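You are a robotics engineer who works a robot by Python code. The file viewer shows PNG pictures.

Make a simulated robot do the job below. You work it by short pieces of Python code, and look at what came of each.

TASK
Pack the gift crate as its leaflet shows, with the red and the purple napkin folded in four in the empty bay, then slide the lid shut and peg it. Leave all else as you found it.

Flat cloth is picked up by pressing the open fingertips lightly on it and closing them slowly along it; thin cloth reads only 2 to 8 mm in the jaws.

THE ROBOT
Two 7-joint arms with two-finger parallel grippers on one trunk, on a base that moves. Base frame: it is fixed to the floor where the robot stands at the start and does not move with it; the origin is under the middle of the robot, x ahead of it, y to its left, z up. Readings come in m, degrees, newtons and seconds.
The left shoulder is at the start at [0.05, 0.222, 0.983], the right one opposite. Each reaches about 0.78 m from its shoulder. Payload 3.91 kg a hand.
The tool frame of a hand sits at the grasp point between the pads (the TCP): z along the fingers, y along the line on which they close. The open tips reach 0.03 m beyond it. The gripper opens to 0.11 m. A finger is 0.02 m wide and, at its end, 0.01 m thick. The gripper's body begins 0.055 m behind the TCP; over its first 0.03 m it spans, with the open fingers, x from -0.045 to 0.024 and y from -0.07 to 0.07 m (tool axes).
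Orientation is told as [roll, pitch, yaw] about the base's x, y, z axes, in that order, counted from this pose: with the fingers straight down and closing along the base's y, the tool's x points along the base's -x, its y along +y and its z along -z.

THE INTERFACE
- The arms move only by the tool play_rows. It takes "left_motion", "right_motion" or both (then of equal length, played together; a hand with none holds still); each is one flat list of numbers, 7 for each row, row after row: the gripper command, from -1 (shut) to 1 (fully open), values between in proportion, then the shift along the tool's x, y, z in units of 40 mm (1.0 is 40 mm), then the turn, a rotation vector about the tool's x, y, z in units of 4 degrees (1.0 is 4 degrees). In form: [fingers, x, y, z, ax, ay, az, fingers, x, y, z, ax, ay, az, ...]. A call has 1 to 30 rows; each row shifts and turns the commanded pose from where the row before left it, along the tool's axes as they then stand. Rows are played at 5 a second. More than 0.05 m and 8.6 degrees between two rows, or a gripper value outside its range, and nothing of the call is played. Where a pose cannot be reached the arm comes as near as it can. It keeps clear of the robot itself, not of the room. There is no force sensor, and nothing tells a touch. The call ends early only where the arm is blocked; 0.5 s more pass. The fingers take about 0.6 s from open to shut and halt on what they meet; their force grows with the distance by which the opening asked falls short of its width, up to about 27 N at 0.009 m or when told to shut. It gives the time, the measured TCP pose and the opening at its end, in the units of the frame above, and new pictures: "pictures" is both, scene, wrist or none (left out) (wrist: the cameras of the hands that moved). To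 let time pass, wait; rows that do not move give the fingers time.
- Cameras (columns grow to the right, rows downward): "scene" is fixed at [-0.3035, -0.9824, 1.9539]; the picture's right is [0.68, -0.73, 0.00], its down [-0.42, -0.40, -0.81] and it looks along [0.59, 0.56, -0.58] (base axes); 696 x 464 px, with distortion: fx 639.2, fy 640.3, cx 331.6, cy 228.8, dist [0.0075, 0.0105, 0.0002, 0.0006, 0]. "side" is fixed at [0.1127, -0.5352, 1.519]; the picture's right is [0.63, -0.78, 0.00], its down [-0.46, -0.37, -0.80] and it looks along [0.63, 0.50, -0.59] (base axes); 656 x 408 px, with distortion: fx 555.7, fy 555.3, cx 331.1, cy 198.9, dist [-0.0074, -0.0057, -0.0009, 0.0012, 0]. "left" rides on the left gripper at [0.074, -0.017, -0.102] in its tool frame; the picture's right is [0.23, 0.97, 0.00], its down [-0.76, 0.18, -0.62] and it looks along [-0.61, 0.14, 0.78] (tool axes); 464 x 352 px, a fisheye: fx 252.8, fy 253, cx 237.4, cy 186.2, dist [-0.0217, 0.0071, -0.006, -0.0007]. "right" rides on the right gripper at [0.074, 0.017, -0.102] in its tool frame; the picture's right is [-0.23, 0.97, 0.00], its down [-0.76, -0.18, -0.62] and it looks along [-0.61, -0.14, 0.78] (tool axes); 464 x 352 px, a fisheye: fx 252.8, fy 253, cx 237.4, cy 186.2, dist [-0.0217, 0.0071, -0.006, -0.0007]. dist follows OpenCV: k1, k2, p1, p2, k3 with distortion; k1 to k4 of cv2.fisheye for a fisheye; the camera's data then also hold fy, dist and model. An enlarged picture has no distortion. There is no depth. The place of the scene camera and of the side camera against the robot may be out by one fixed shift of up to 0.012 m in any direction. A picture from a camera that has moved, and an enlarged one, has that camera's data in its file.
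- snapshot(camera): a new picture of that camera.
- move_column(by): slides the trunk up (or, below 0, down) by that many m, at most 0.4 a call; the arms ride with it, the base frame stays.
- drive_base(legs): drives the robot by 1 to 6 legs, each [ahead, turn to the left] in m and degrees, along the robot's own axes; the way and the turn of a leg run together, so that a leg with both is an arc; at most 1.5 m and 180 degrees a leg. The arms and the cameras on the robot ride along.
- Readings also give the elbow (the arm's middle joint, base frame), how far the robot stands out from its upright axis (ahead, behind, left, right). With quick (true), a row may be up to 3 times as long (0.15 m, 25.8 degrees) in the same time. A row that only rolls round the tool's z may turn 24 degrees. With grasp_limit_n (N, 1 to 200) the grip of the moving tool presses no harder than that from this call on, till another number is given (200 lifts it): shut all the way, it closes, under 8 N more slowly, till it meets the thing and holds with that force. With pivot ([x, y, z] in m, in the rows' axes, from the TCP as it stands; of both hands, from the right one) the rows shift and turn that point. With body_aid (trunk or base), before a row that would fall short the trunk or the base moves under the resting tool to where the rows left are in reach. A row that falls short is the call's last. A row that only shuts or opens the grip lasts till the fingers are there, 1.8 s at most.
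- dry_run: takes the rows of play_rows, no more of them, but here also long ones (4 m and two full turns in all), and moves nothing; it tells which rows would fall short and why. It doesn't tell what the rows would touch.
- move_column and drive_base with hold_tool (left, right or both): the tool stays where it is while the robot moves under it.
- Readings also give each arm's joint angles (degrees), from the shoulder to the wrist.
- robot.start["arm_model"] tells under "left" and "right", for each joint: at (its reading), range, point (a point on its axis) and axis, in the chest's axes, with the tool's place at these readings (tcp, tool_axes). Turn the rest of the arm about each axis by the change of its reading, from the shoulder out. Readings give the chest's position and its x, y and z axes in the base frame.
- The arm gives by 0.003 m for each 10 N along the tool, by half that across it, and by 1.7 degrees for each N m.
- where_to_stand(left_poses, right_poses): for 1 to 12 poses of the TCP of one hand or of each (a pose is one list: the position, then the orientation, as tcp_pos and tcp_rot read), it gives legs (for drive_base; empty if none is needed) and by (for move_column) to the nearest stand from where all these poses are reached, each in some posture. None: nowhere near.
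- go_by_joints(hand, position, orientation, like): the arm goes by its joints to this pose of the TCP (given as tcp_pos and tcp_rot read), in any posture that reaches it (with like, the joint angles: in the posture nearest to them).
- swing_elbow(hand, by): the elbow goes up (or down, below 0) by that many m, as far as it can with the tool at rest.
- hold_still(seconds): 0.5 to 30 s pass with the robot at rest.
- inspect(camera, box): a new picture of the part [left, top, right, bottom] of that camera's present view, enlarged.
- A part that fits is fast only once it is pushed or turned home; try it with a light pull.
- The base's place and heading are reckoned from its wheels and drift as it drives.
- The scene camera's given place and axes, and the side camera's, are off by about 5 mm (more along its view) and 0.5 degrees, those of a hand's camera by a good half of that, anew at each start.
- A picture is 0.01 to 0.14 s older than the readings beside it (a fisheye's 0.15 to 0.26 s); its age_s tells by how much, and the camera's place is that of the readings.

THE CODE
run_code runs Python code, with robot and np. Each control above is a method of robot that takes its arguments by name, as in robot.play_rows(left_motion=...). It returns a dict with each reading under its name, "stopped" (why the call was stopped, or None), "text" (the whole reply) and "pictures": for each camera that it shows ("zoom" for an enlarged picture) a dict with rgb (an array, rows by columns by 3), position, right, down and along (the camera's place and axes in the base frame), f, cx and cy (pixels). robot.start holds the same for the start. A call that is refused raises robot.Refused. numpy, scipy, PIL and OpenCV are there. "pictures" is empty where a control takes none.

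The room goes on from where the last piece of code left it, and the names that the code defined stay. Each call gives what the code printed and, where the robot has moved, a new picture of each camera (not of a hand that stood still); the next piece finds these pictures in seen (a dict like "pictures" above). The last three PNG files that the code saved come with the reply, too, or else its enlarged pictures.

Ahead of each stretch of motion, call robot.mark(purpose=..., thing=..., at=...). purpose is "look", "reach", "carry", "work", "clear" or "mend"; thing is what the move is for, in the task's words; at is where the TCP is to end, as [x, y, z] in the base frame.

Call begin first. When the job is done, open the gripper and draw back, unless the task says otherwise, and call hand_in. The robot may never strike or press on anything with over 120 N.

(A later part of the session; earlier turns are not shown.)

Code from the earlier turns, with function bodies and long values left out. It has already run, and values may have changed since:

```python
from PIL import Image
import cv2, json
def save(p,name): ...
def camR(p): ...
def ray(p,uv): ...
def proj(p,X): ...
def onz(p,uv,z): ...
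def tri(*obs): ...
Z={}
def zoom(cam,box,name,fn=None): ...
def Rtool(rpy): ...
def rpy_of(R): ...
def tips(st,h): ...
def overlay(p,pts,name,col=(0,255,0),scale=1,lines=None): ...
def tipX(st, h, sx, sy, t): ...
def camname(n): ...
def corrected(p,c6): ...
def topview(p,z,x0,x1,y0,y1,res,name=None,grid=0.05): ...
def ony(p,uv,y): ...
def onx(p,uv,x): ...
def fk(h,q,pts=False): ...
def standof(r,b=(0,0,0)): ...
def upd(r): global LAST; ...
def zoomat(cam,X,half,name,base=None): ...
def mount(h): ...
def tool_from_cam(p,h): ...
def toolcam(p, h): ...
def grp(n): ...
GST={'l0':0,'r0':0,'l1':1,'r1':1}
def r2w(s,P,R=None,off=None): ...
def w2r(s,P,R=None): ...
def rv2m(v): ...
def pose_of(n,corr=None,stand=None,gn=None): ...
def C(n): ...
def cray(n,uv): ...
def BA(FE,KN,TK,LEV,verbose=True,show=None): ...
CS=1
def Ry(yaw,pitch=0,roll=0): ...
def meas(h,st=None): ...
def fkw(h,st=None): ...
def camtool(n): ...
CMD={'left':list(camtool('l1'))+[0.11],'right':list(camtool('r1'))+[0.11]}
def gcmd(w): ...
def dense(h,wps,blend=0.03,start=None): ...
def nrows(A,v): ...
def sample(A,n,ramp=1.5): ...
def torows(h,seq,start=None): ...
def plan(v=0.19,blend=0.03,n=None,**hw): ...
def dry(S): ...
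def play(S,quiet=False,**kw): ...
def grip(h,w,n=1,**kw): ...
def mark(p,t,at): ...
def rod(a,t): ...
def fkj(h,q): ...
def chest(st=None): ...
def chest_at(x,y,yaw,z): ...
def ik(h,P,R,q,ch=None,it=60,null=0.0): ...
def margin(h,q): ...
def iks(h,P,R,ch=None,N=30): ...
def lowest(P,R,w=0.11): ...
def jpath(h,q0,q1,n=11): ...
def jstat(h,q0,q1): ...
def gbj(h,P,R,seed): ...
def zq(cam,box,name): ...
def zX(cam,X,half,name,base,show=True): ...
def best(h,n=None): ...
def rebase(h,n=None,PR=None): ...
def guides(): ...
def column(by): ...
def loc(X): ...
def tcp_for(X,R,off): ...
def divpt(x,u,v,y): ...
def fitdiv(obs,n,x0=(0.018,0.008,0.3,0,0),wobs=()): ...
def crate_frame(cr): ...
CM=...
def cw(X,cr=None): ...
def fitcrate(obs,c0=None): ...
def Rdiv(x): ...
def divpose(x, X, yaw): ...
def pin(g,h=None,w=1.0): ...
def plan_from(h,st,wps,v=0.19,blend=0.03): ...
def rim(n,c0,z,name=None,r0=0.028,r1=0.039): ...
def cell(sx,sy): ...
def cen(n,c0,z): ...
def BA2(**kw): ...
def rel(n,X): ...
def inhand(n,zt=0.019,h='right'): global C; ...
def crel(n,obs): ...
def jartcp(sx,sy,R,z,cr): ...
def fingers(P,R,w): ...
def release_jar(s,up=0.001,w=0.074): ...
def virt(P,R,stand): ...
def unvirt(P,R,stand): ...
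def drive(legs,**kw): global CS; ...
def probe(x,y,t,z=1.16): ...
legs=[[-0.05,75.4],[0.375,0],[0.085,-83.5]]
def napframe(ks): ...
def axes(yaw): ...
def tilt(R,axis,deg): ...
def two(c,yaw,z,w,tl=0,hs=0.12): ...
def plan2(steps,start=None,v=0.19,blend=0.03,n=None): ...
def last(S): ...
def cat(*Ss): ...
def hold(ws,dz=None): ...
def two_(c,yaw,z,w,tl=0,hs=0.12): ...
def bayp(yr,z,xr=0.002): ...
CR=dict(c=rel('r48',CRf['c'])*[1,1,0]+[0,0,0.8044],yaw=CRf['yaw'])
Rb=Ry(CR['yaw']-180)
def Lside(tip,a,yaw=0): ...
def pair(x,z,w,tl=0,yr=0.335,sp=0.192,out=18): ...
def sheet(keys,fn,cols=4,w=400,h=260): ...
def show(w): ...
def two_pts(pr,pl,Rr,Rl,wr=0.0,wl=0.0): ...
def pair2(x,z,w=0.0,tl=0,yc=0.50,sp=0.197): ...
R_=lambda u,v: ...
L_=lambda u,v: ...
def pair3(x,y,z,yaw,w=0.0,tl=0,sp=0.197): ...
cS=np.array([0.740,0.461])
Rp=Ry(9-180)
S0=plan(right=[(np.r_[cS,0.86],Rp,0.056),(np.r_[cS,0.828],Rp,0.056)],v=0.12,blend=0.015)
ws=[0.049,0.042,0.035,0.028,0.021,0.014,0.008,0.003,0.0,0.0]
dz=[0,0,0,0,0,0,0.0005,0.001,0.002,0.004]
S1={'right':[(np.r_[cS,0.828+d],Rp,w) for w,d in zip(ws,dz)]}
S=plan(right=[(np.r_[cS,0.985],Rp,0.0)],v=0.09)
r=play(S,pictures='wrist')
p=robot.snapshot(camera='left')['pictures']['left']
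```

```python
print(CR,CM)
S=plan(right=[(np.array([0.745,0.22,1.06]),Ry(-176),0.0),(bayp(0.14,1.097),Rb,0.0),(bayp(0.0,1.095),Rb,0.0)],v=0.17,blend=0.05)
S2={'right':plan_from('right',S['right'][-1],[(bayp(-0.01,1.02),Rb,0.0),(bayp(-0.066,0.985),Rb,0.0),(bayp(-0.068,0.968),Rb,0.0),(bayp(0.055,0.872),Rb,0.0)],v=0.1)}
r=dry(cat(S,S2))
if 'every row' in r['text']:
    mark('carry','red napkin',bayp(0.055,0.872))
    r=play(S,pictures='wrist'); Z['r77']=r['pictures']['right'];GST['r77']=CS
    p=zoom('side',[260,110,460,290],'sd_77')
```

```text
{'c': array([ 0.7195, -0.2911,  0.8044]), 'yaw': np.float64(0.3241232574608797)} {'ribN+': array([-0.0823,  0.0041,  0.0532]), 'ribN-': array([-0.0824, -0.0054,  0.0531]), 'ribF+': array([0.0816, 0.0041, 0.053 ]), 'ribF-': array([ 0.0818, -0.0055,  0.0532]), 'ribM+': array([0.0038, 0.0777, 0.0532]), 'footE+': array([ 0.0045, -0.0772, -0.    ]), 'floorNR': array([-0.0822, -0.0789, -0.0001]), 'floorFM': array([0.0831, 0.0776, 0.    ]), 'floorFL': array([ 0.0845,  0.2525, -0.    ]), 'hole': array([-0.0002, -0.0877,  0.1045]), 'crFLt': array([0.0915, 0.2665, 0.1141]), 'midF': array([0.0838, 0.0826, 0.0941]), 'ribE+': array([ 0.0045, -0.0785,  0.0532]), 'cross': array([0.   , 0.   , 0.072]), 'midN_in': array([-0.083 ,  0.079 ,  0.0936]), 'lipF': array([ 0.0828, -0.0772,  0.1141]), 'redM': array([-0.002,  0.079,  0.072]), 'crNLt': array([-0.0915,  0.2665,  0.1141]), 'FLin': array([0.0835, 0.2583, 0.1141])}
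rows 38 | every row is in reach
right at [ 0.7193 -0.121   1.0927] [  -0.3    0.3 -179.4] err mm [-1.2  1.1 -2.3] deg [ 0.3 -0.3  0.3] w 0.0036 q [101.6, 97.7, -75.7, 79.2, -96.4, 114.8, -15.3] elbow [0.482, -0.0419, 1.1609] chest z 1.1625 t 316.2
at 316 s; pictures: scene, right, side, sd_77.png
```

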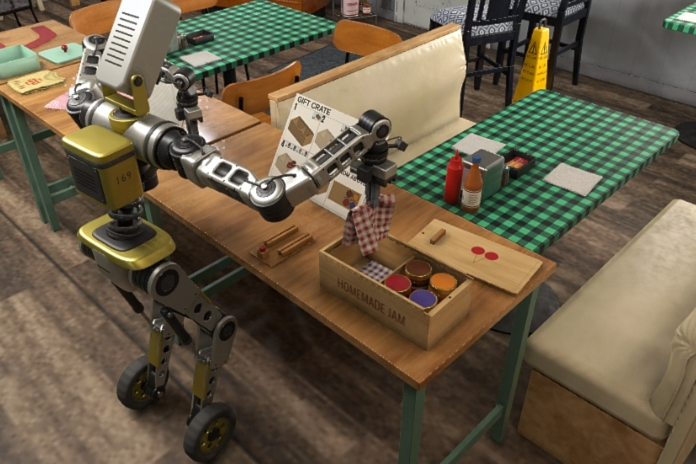

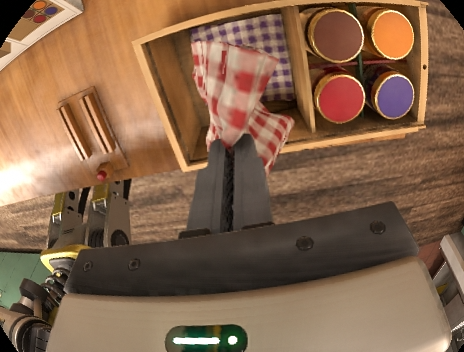

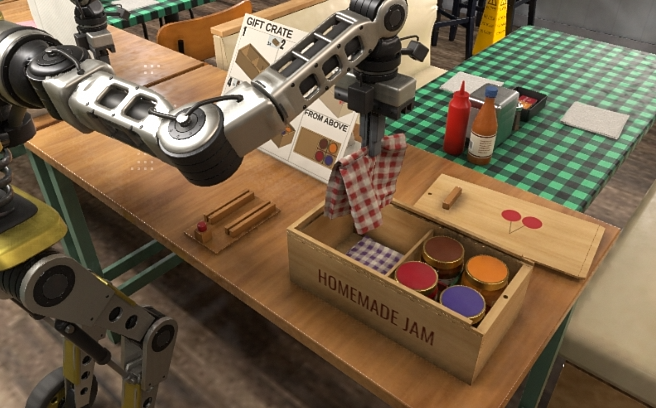

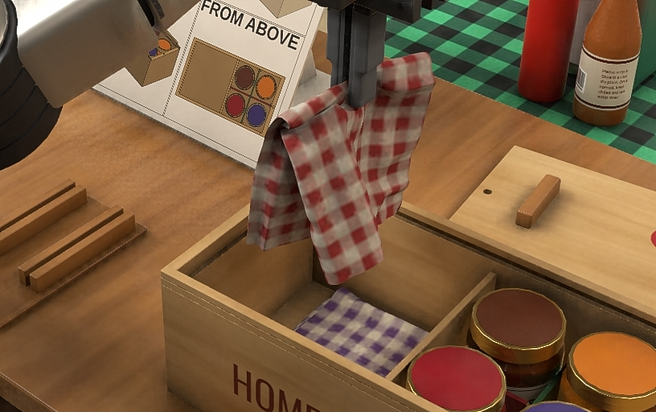

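```python
Z['r77']=robot.snapshot(camera='right')['pictures']['right']; GST['r77']=CS
im=cv2.resize(Z['r77']['rgb'][:220,100:],None,fx=4,fy=4,interpolation=cv2.INTER_CUBIC)
for k in ['hole','crFLt','crNLt','FLin','midF','midN_in','lipF','floorFL','cross']:
    u=proj(C('r77'),cw(CM[k])[None])[0]; q=(int((u[0]-100+0.5)*4),int((u[1]+0.5)*4)); cv2.circle(im,q,3,(0,255,0),-1); cv2.putText(im,k,q,0,.5,(0,255,255),1)
Image.fromarray(im).save('b1.png')
p=zoom('side',[310,120,430,245],'sd_77b'); Image.fromarray(p['rgb']).resize((1312,824),Image.LANCZOS).save('b2.png')
```

```text
at 319 s; pictures: b1.png, sd_77b.png, b2.png
```

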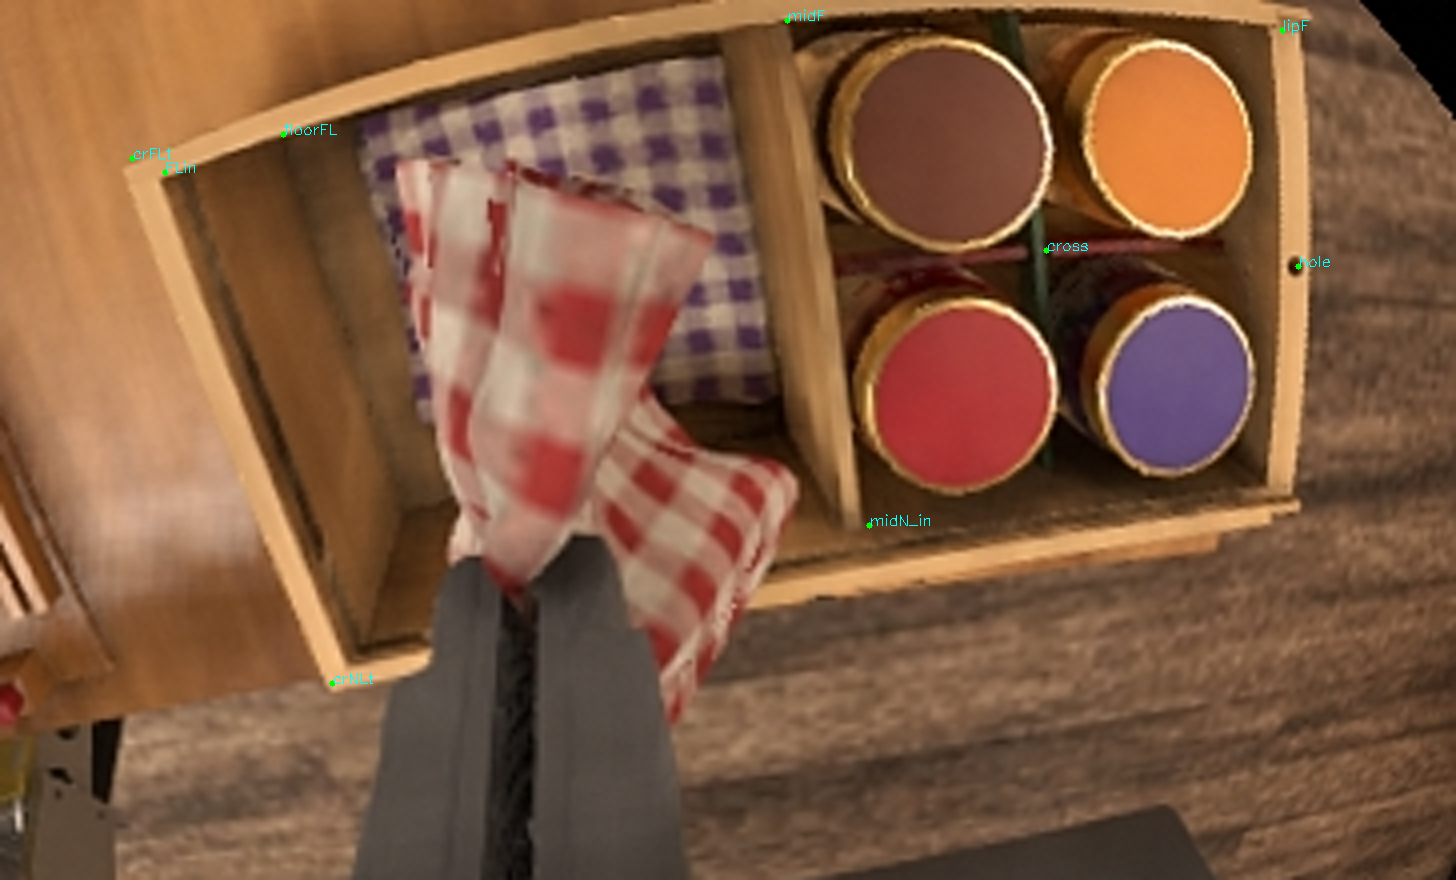

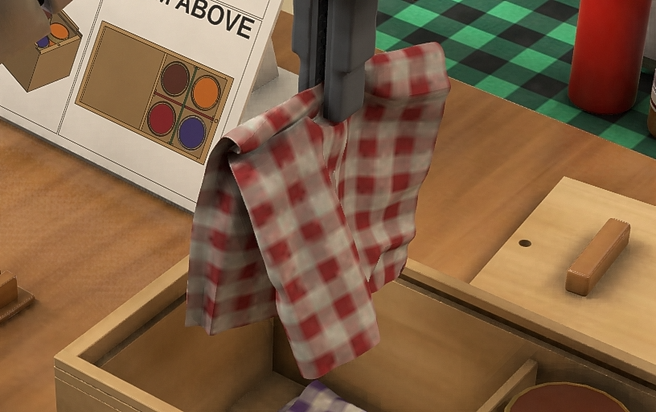

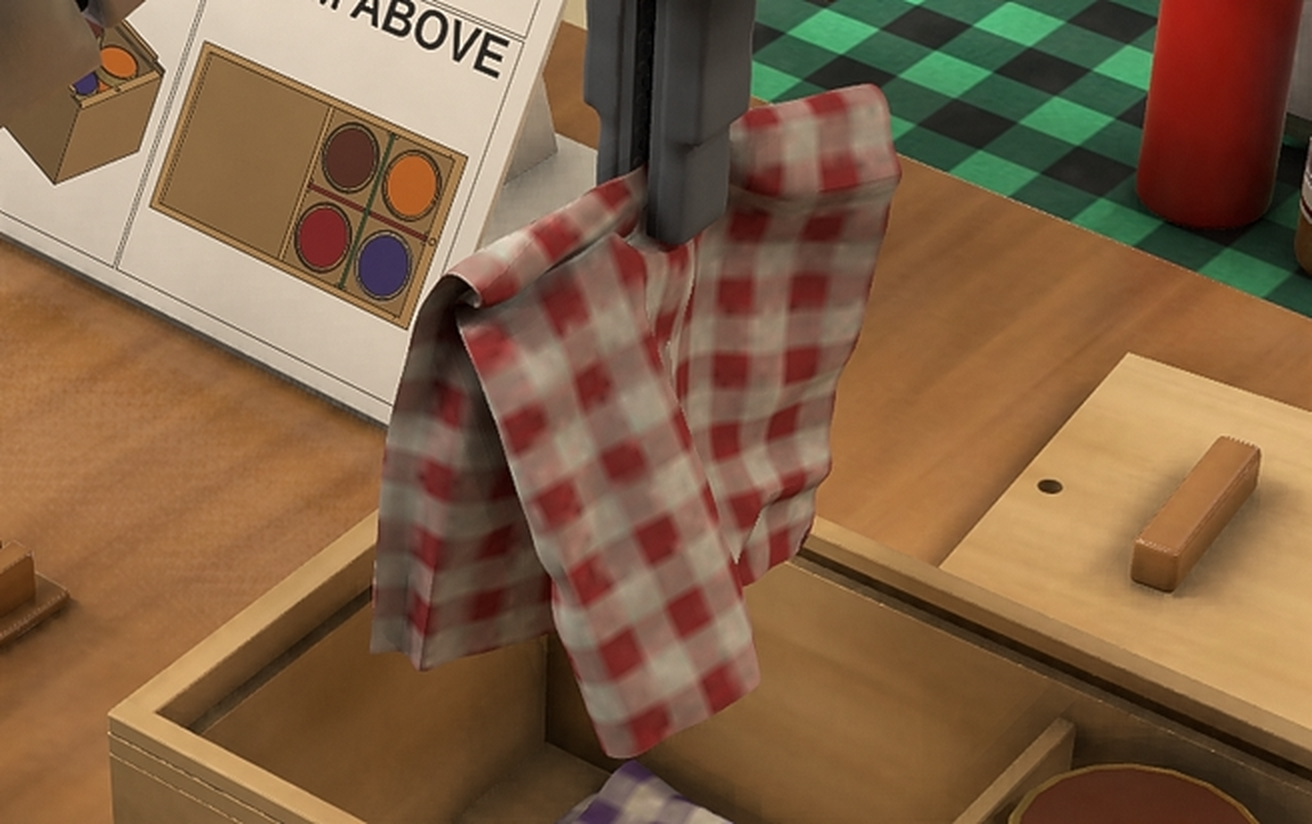

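```python
W_=lambda u,v:(C('r77'),(u/4+100-0.5,v/4-0.5)); Sd=lambda u,v:(C('sd_77b'),(u/2,v/2))
X,e=tri(W_(797,485),Sd(760,680)); print('apex',X-CMD['right'][0],e)
X,e=tri(W_(675,722),Sd(612,755)); print('near corner -y half',X-CMD['right'][0],e)
X,e=tri(W_(712,236),Sd(900,175)); print('far top',X-CMD['right'][0],e)
for z in(0.935,0.945,0.955): print('near corner +y half',onz(C('sd_77b'),(372/2,650/2),z)-CMD['right'][0])
```

```text
apex [-0.0315 -0.0555 -0.1254] [0.0006, 0.0006]
near corner -y half [-0.083  -0.0298 -0.1192] [0.0175, 0.0175]
far top [ 0.0506 -0.0337 -0.0326] [0.0008, 0.0008]
near corner +y half [-0.0464  0.0508 -0.16  ]
near corner +y half [-0.0561  0.0429 -0.15  ]
near corner +y half [-0.0658  0.035  -0.14  ]
at 319 s; pictures: none, as the robot has not moved
```

```python
Rb2=Ry(CR['yaw']-180+12); xr=0.008
S=plan(right=[(bayp(-0.003,1.005,xr),Rb,0.0),(bayp(-0.04,0.985,xr),Ry(CR['yaw']-180+8),0.0),(bayp(-0.07,0.978,xr),Rb2,0.0)],v=0.11,blend=0.015)
r=dry(S)
if 'every row' in r['text']:
    r=play(S,pictures='wrist'); Z['r78']=r['pictures']['right'];GST['r78']=CS
    p=zoom('side',[310,160,470,290],'sd_78')
    p=zoom('right',[120,0,330,210],'r78z')
```

```text
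rows 9 | every row is in reach
right at [ 0.7253 -0.1921  0.9764] [  -0.4    0.3 -167.9] err mm [-1.6  0.  -1.6] deg [ 0.5 -0.2 -0.2] w 0.0036 q [90.2, 95.5, -89.1, 60.9, -90.0, 91.0, -41.5] elbow [0.4948, -0.0412, 1.1627] chest z 1.1625 t 321.0
at 321 s; pictures: scene, right, side, sd_78.png, r78z.png
```

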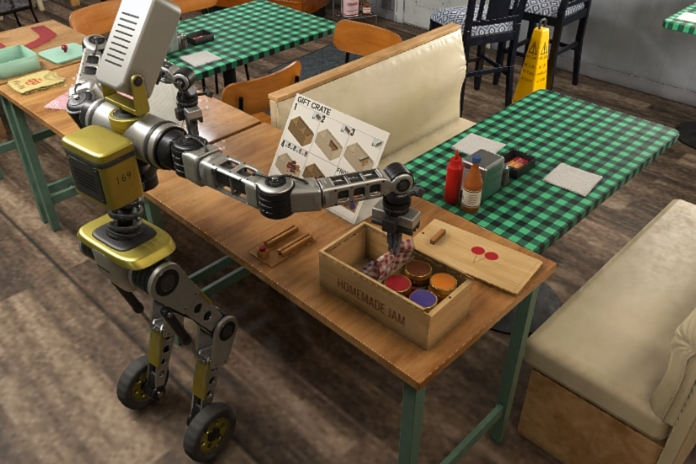

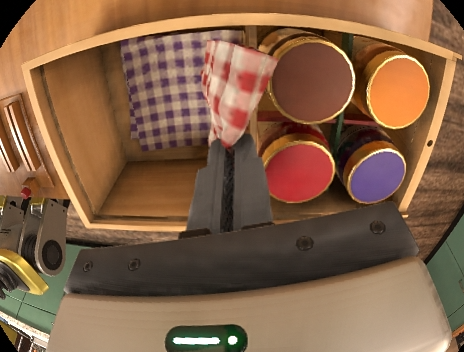

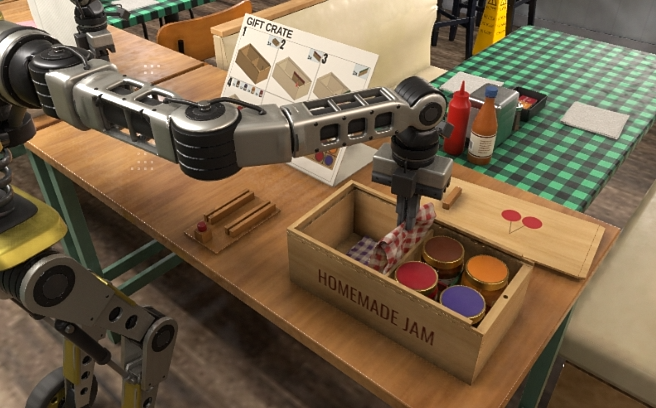

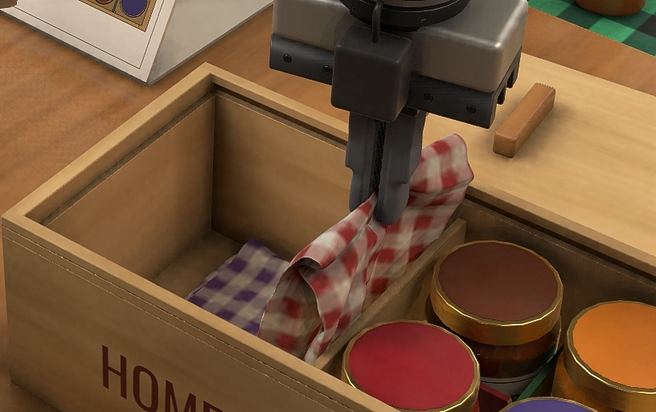

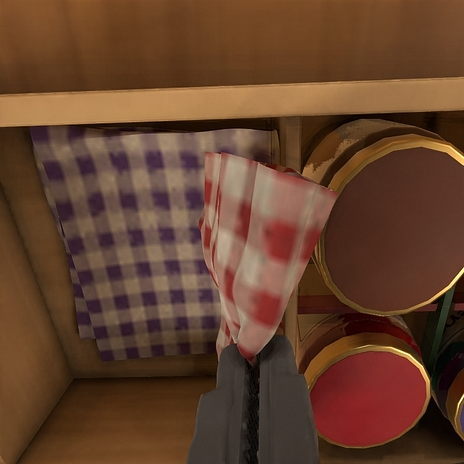

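```python
Ry_=lambda d:Ry(CR['yaw']-180+d)
S=plan(right=[(bayp(-0.045,0.959,xr),Ry_(10),0.0),(bayp(-0.012,0.94,xr),Ry_(6),0.0),(bayp(0.028,0.906,0.007),Ry_(2),0.0),(bayp(0.056,0.875,0.006),Ry_(0),0.0)],v=0.075,blend=0.015)
r=dry(S)
if 'every row' in r['text']:
    r=play(S,pictures='wrist'); Z['r79']=r['pictures']['right'];GST['r79']=CS
    p=zoom('side',[270,150,430,280],'sd_79')
```

```text
rows 13 | every row is in reach
right at [ 0.7231 -0.065   0.8753] [  -0.3    0.3 -179.6] err mm [-1.1  1.1  0.3] deg [ 0.3 -0.3  0.1] w 0.0036 q [86.2, 101.5, -105.5, 94.1, -90.3, 70.5, -2.7] elbow [0.4661, -0.0409, 1.1611] chest z 1.1628 t 325.2
at 325 s; pictures: scene, right, side, sd_79.png
```

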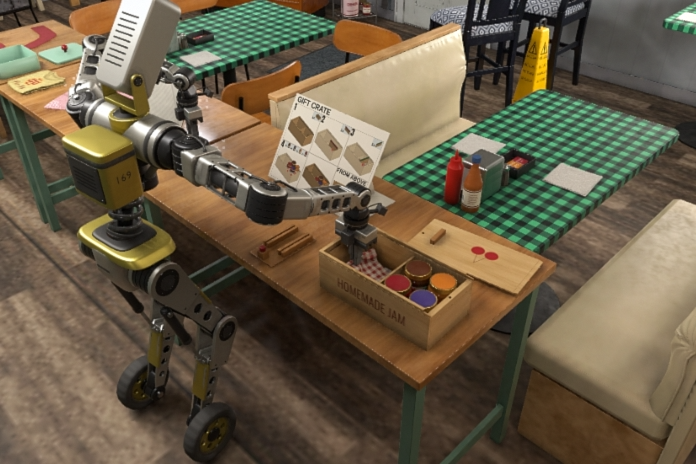

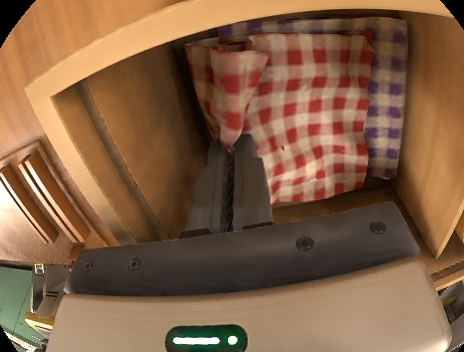

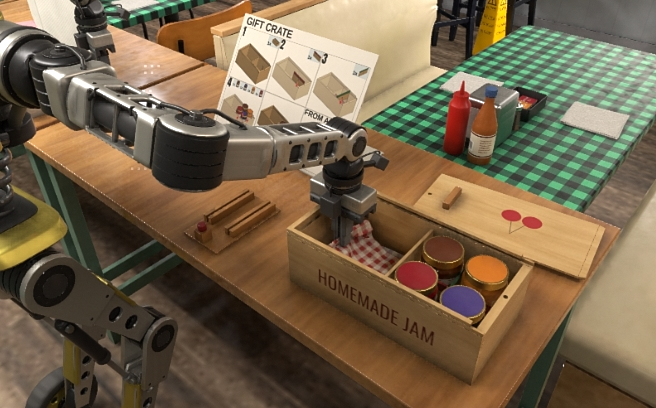

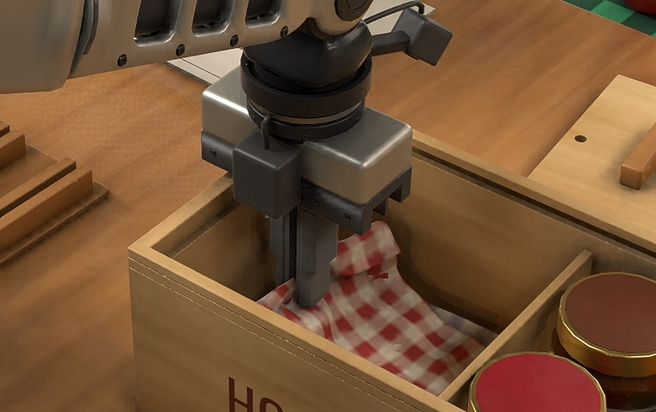

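```python
S0={'right':[(bayp(0.054,0.874,0.006),Rb,0.014),(bayp(0.050,0.874,0.006),Rb,0.028),(bayp(0.049,0.875,0.006),Rb,0.028)]}
S1={'right':plan_from('right',S0['right'][-1],[(bayp(0.049,0.93,0.006),Rb,0.028),(bayp(0.03,1.0,0.006),Rb,0.04)],v=0.11,blend=0.02)}
S=cat(S0,S1); r=dry(S)
if 'every row' in r['text']:
    mark('clear','red napkin',S['right'][-1][0])
    r=play(S,pictures='wrist'); Z['r80']=r['pictures']['right'];GST['r80']=CS
    p=zoom('side',[280,160,440,290],'sd_80')
    p=zoom('right',[150,0,400,230],'r80z')
```

```text
rows 11 | every row is in reach
right at [ 0.7228 -0.0904  0.9982] [  -0.3    0.  -179.5] err mm [-1.6  1.7 -1.8] deg [0.3 0.  0.2] w 0.0395 q [94.1, 103.8, -88.1, 91.5, -90.7, 95.9, -7.4] elbow [0.4554, -0.0405, 1.1617] chest z 1.1631 t 327.8
at 328 s; pictures: scene, right, side, sd_80.png, r80z.png
```

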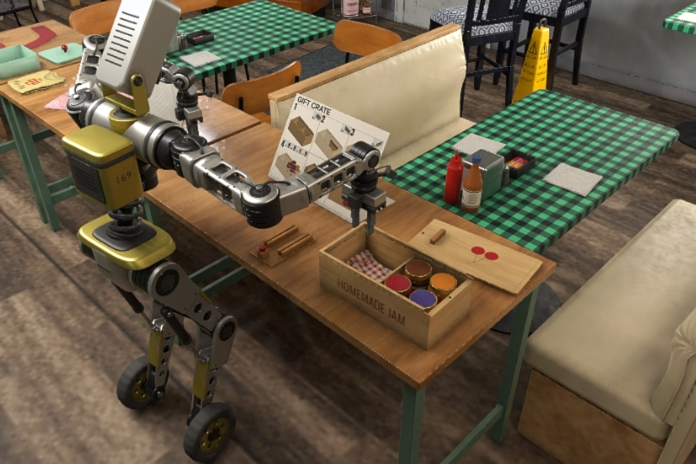

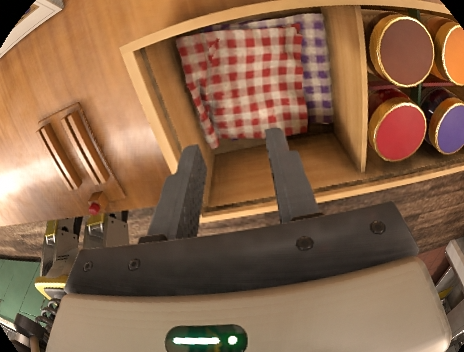

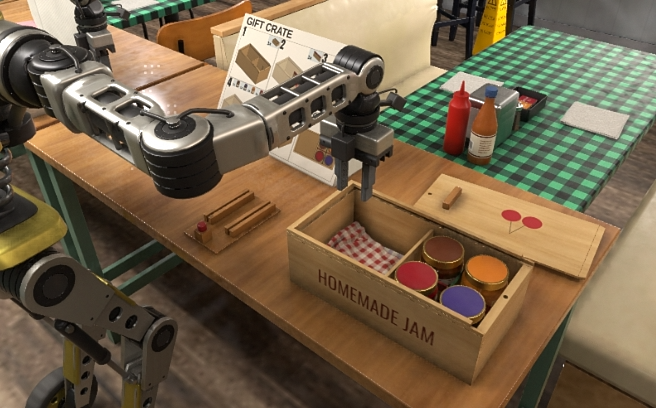

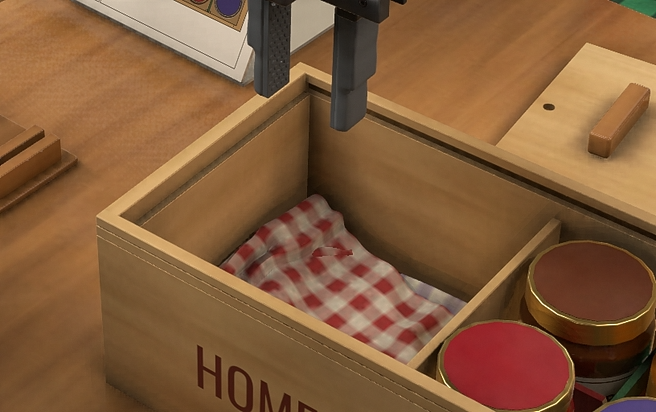

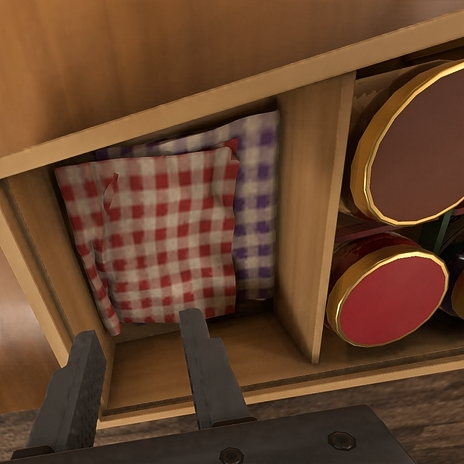

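```python
Z['r80']=robot.snapshot(camera='right')['pictures']['right']; GST['r80']=CS
p=zoom('right',[160,5,340,160],'r80y'); GST['r80y']=CS
Image.fromarray(p['rgb']).resize((p['rgb'].shape[1]*2,p['rgb'].shape[0]*2),Image.LANCZOS).save('b1.png')
p=zoom('side',[315,205,425,285],'sd_80b'); Image.fromarray(p['rgb']).resize((1312,824),Image.LANCZOS).save('b2.png')
print(legs)
for uv in [(318,195),(258,228),(226,268)]:
    for y in(-0.036,-0.045): print(uv,np.round(ony(C('sd_80'),uv,y),3))
```

```text
[[-0.05, 75.4], [0.375, 0], [0.085, -83.5]]
(318, 195) [ 0.812 -0.036  0.824]
(318, 195) [ 0.799 -0.045  0.836]
(258, 228) [ 0.751 -0.036  0.837]
(258, 228) [ 0.739 -0.045  0.849]
(226, 268) [ 0.72  -0.036  0.826]
(226, 268) [ 0.709 -0.045  0.839]
at 328 s; pictures: b1.png, sd_80b.png, b2.png
```

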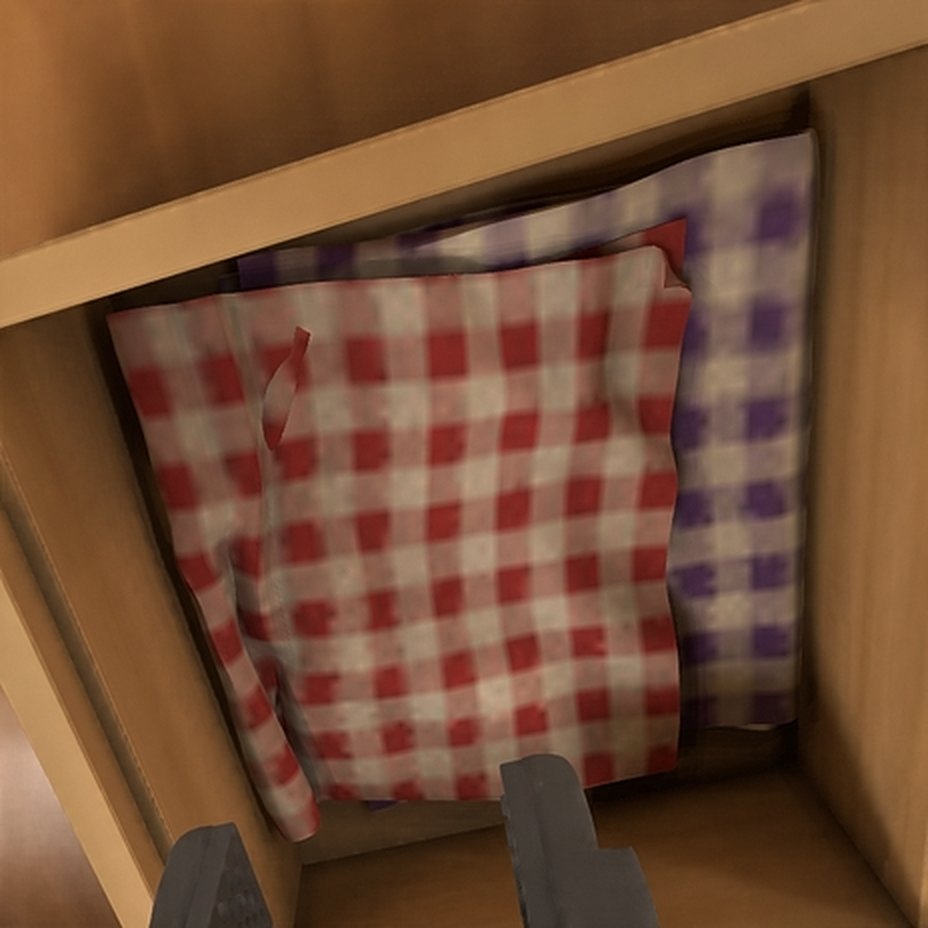

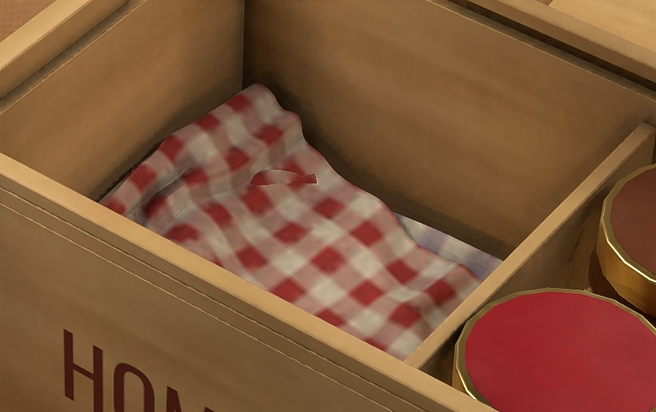

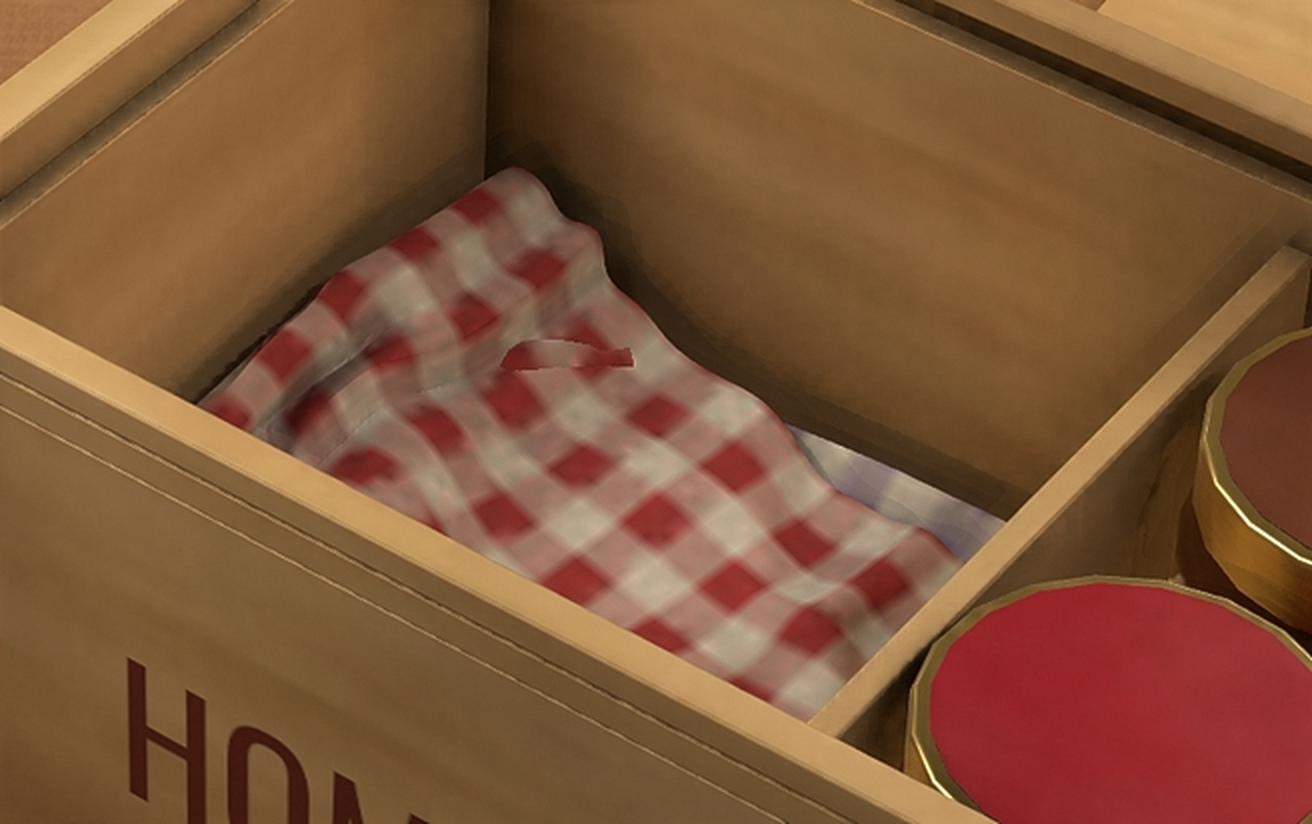

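```python
Wz=lambda u,v:(C('r80y'),(u/2,v/2)); Sd=lambda u,v:(C('sd_80b'),(u/2,v/2))
for nm,a,b in [('fold far',Wz(112,316),Sd(515,168)),('poke',Wz(303,330),Sd(632,358)),('poke2',Wz(272,448),Sd(505,365)),('hem far',Wz(660,250),Sd(925,530)),('fold mid',Wz(195,575),Sd(335,285)),('hump',Wz(225,293),Sd(595,230))]:
    X,e=tri(a,b); print(nm,np.round(X,3),e,'bay y_rel',round(X[1]-bayp(0,0)[1],3),'above floor',round(X[2]-0.8044,3))
```

```text
fold far [ 0.793 -0.046  0.842] [0.0013, 0.0013] bay y_rel 0.076 above floor 0.038
poke [ 0.78  -0.084  0.824] [0.0007, 0.0007] bay y_rel 0.038 above floor 0.019
poke2 [ 0.759 -0.071  0.829] [0.0007, 0.0007] bay y_rel 0.051 above floor 0.025
hem far [ 0.773 -0.161  0.83 ] [0.0058, 0.0058] bay y_rel -0.039 above floor 0.025
fold mid [ 0.739 -0.046  0.849] [0.0006, 0.0006] bay y_rel 0.076 above floor 0.044
hump [ 0.791 -0.07   0.84 ] [0.0009, 0.0009] bay y_rel 0.053 above floor 0.035
at 328 s; pictures: none, as the robot has not moved
```

```python
def bright(a,g=0.55): 
    b=(a/255.0)**g; return (np.clip(b*1.15,0,1)*255).astype(np.uint8)
o=[]
for i,box in enumerate([[172,10,247,70],[240,5,315,65],[195,100,270,160],[255,95,330,155]]):
    p=zoom('right',box,'r80e%d'%i); GST['r80e%d'%i]=CS; o.append(cv2.resize(bright(p['rgb']),(800,800),interpolation=cv2.INTER_CUBIC))
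Image.fromarray(np.hstack(o[:2])).save('b1.png'); Image.fromarray(np.hstack(o[2:])).save('b2.png')
im=topview(C('r80y'),0.815,0.62,0.82,-0.22,-0.02,0.0002,None,grid=0.02); Image.fromarray(bright(im,0.7)).save('b3.png')
```

```text
at 328 s; pictures: b1.png, b2.png, b3.png
```

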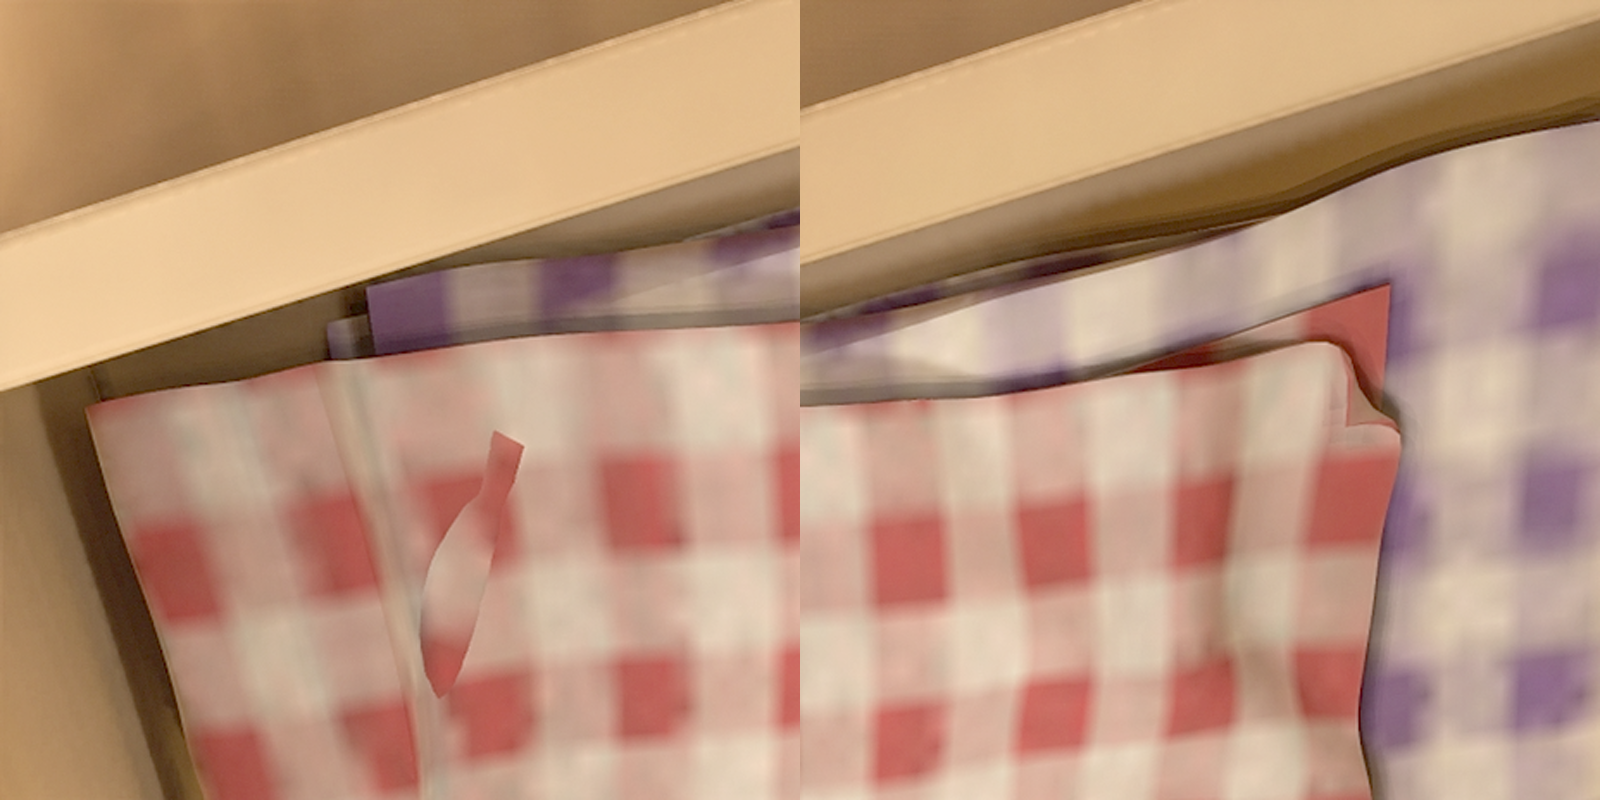

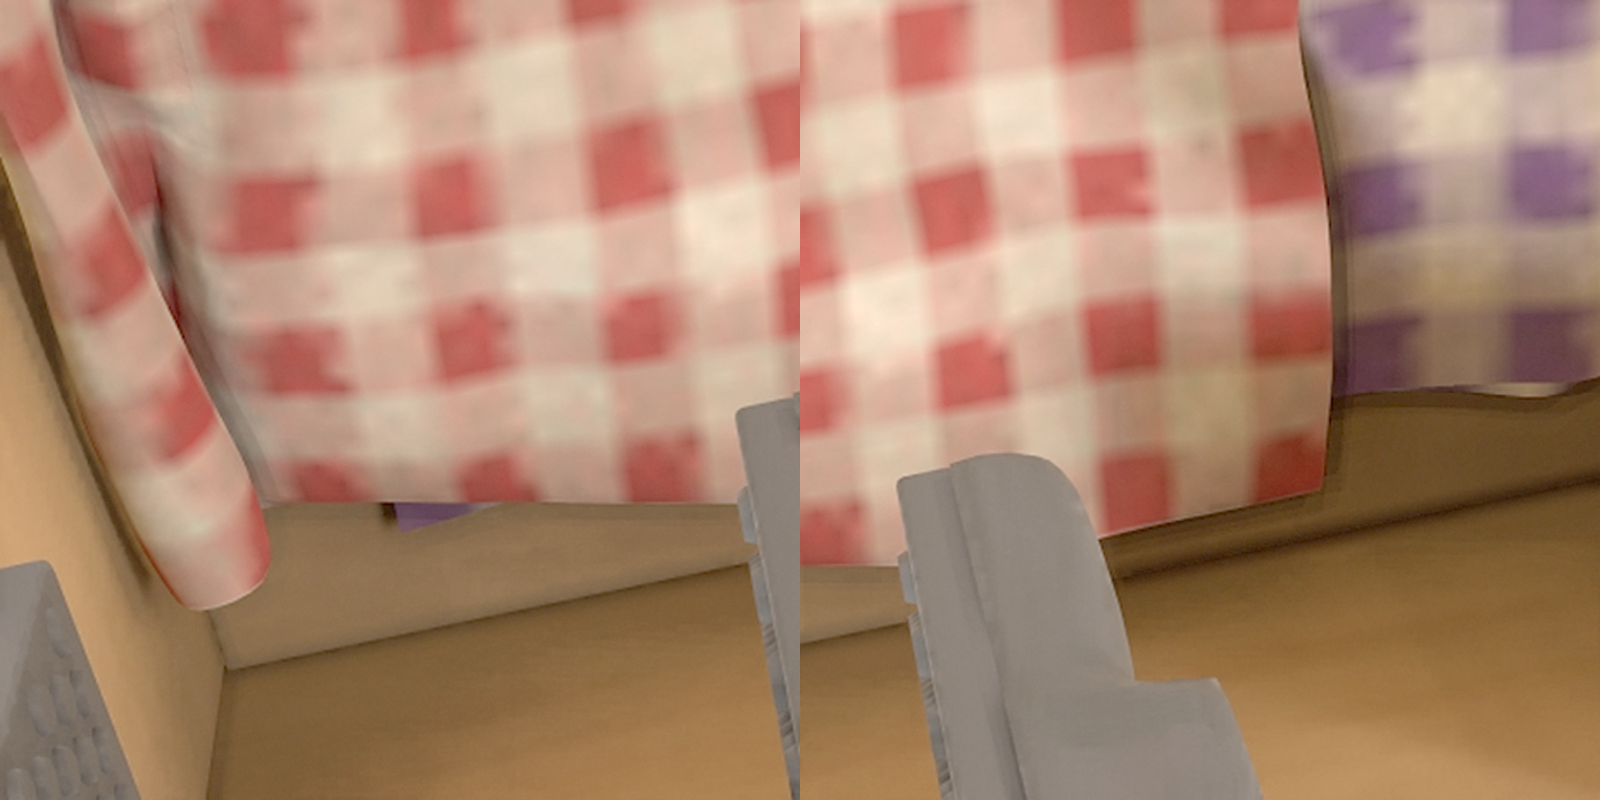

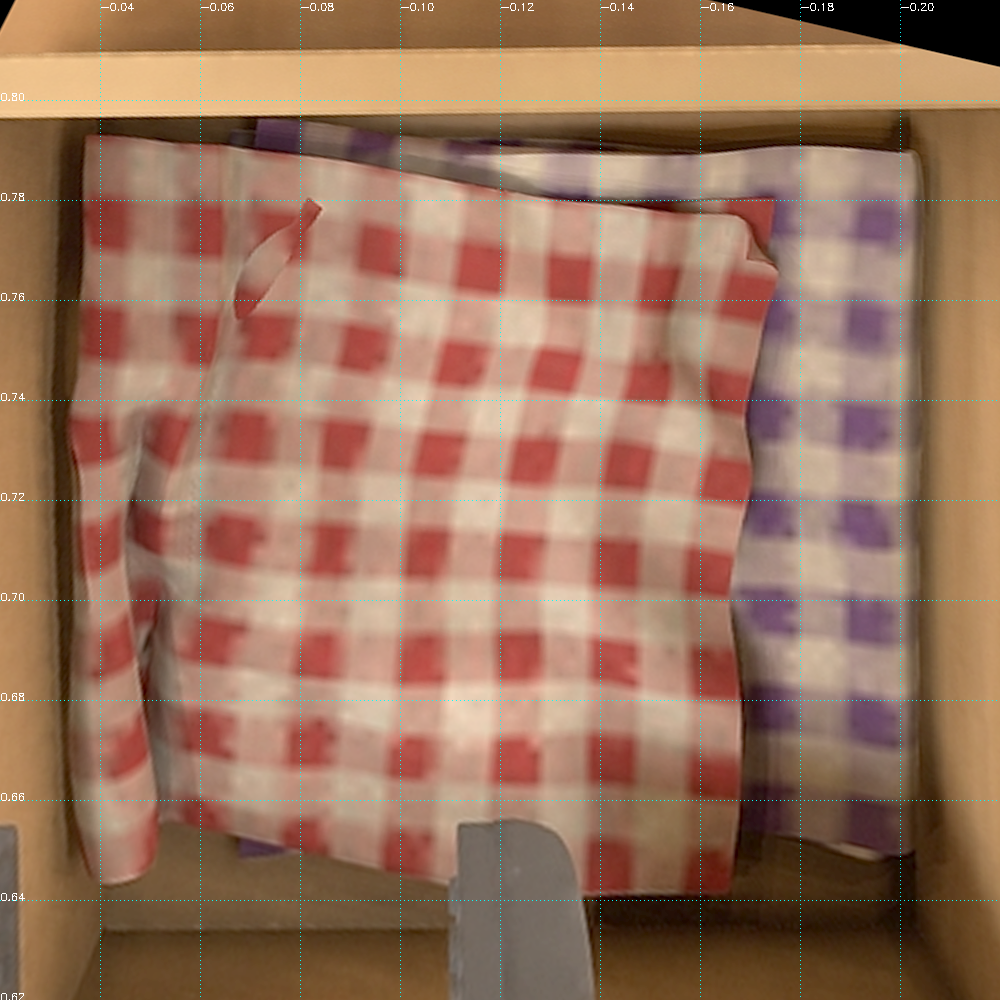

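```python
GST['r78z']=CS; y0=bayp(0,0)[1]
for uv in [(200,222),(206,260),(219,300),(218,350),(200,395)]:
    print(uv,[np.round(onz(C('r78z'),uv,z)[:2]-[0,y0],3) for z in(0.83,0.87)])
P77=np.array([0.7193,-0.121,1.0927])
for uv in [(805,545),(745,590),(830,470)]:
    print(uv,[np.round(onx(C('sd_77b'),(uv[0]/2,uv[1]/2),P77[0]+dx)-P77,3) for dx in(0.035,0.05)])
Image.fromarray(bright(cv2.resize(Z['r79']['rgb'][10:230,150:420],None,fx=4,fy=4,interpolation=cv2.INTER_CUBIC),0.7)).save('b1.png')
Image.fromarray(bright(cv2.resize(Z['sd_79']['rgb'][180:412,220:520],None,fx=4,fy=4,interpolation=cv2.INTER_CUBIC),0.7)).save('b2.png')
Image.fromarray(bright(cv2.resize(Z['r78z']['rgb'][100:420,120:360],None,fx=3,fy=3,interpolation=cv2.INTER_CUBIC),0.7)).save('b3.png')
```

```text
(200, 222) [array([ 0.75 , -0.035]), array([ 0.758, -0.041])]
(206, 260) [array([ 0.729, -0.036]), array([ 0.741, -0.042])]
(219, 300) [array([ 0.704, -0.042]), array([ 0.72 , -0.047])]
(218, 350) [array([ 0.668, -0.038]), array([ 0.689, -0.044])]
(200, 395) [array([ 0.63 , -0.021]), array([ 0.658, -0.029])]
(805, 545) [array([ 0.035, -0.028, -0.135]), array([ 0.05 , -0.019, -0.148])]
(745, 590) [array([ 0.035, -0.011, -0.158]), array([ 0.05 , -0.002, -0.171])]
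(830, 470) [array([ 0.035, -0.033, -0.109]), array([ 0.05 , -0.024, -0.121])]
at 328 s; pictures: b1.png, b2.png, b3.png
```

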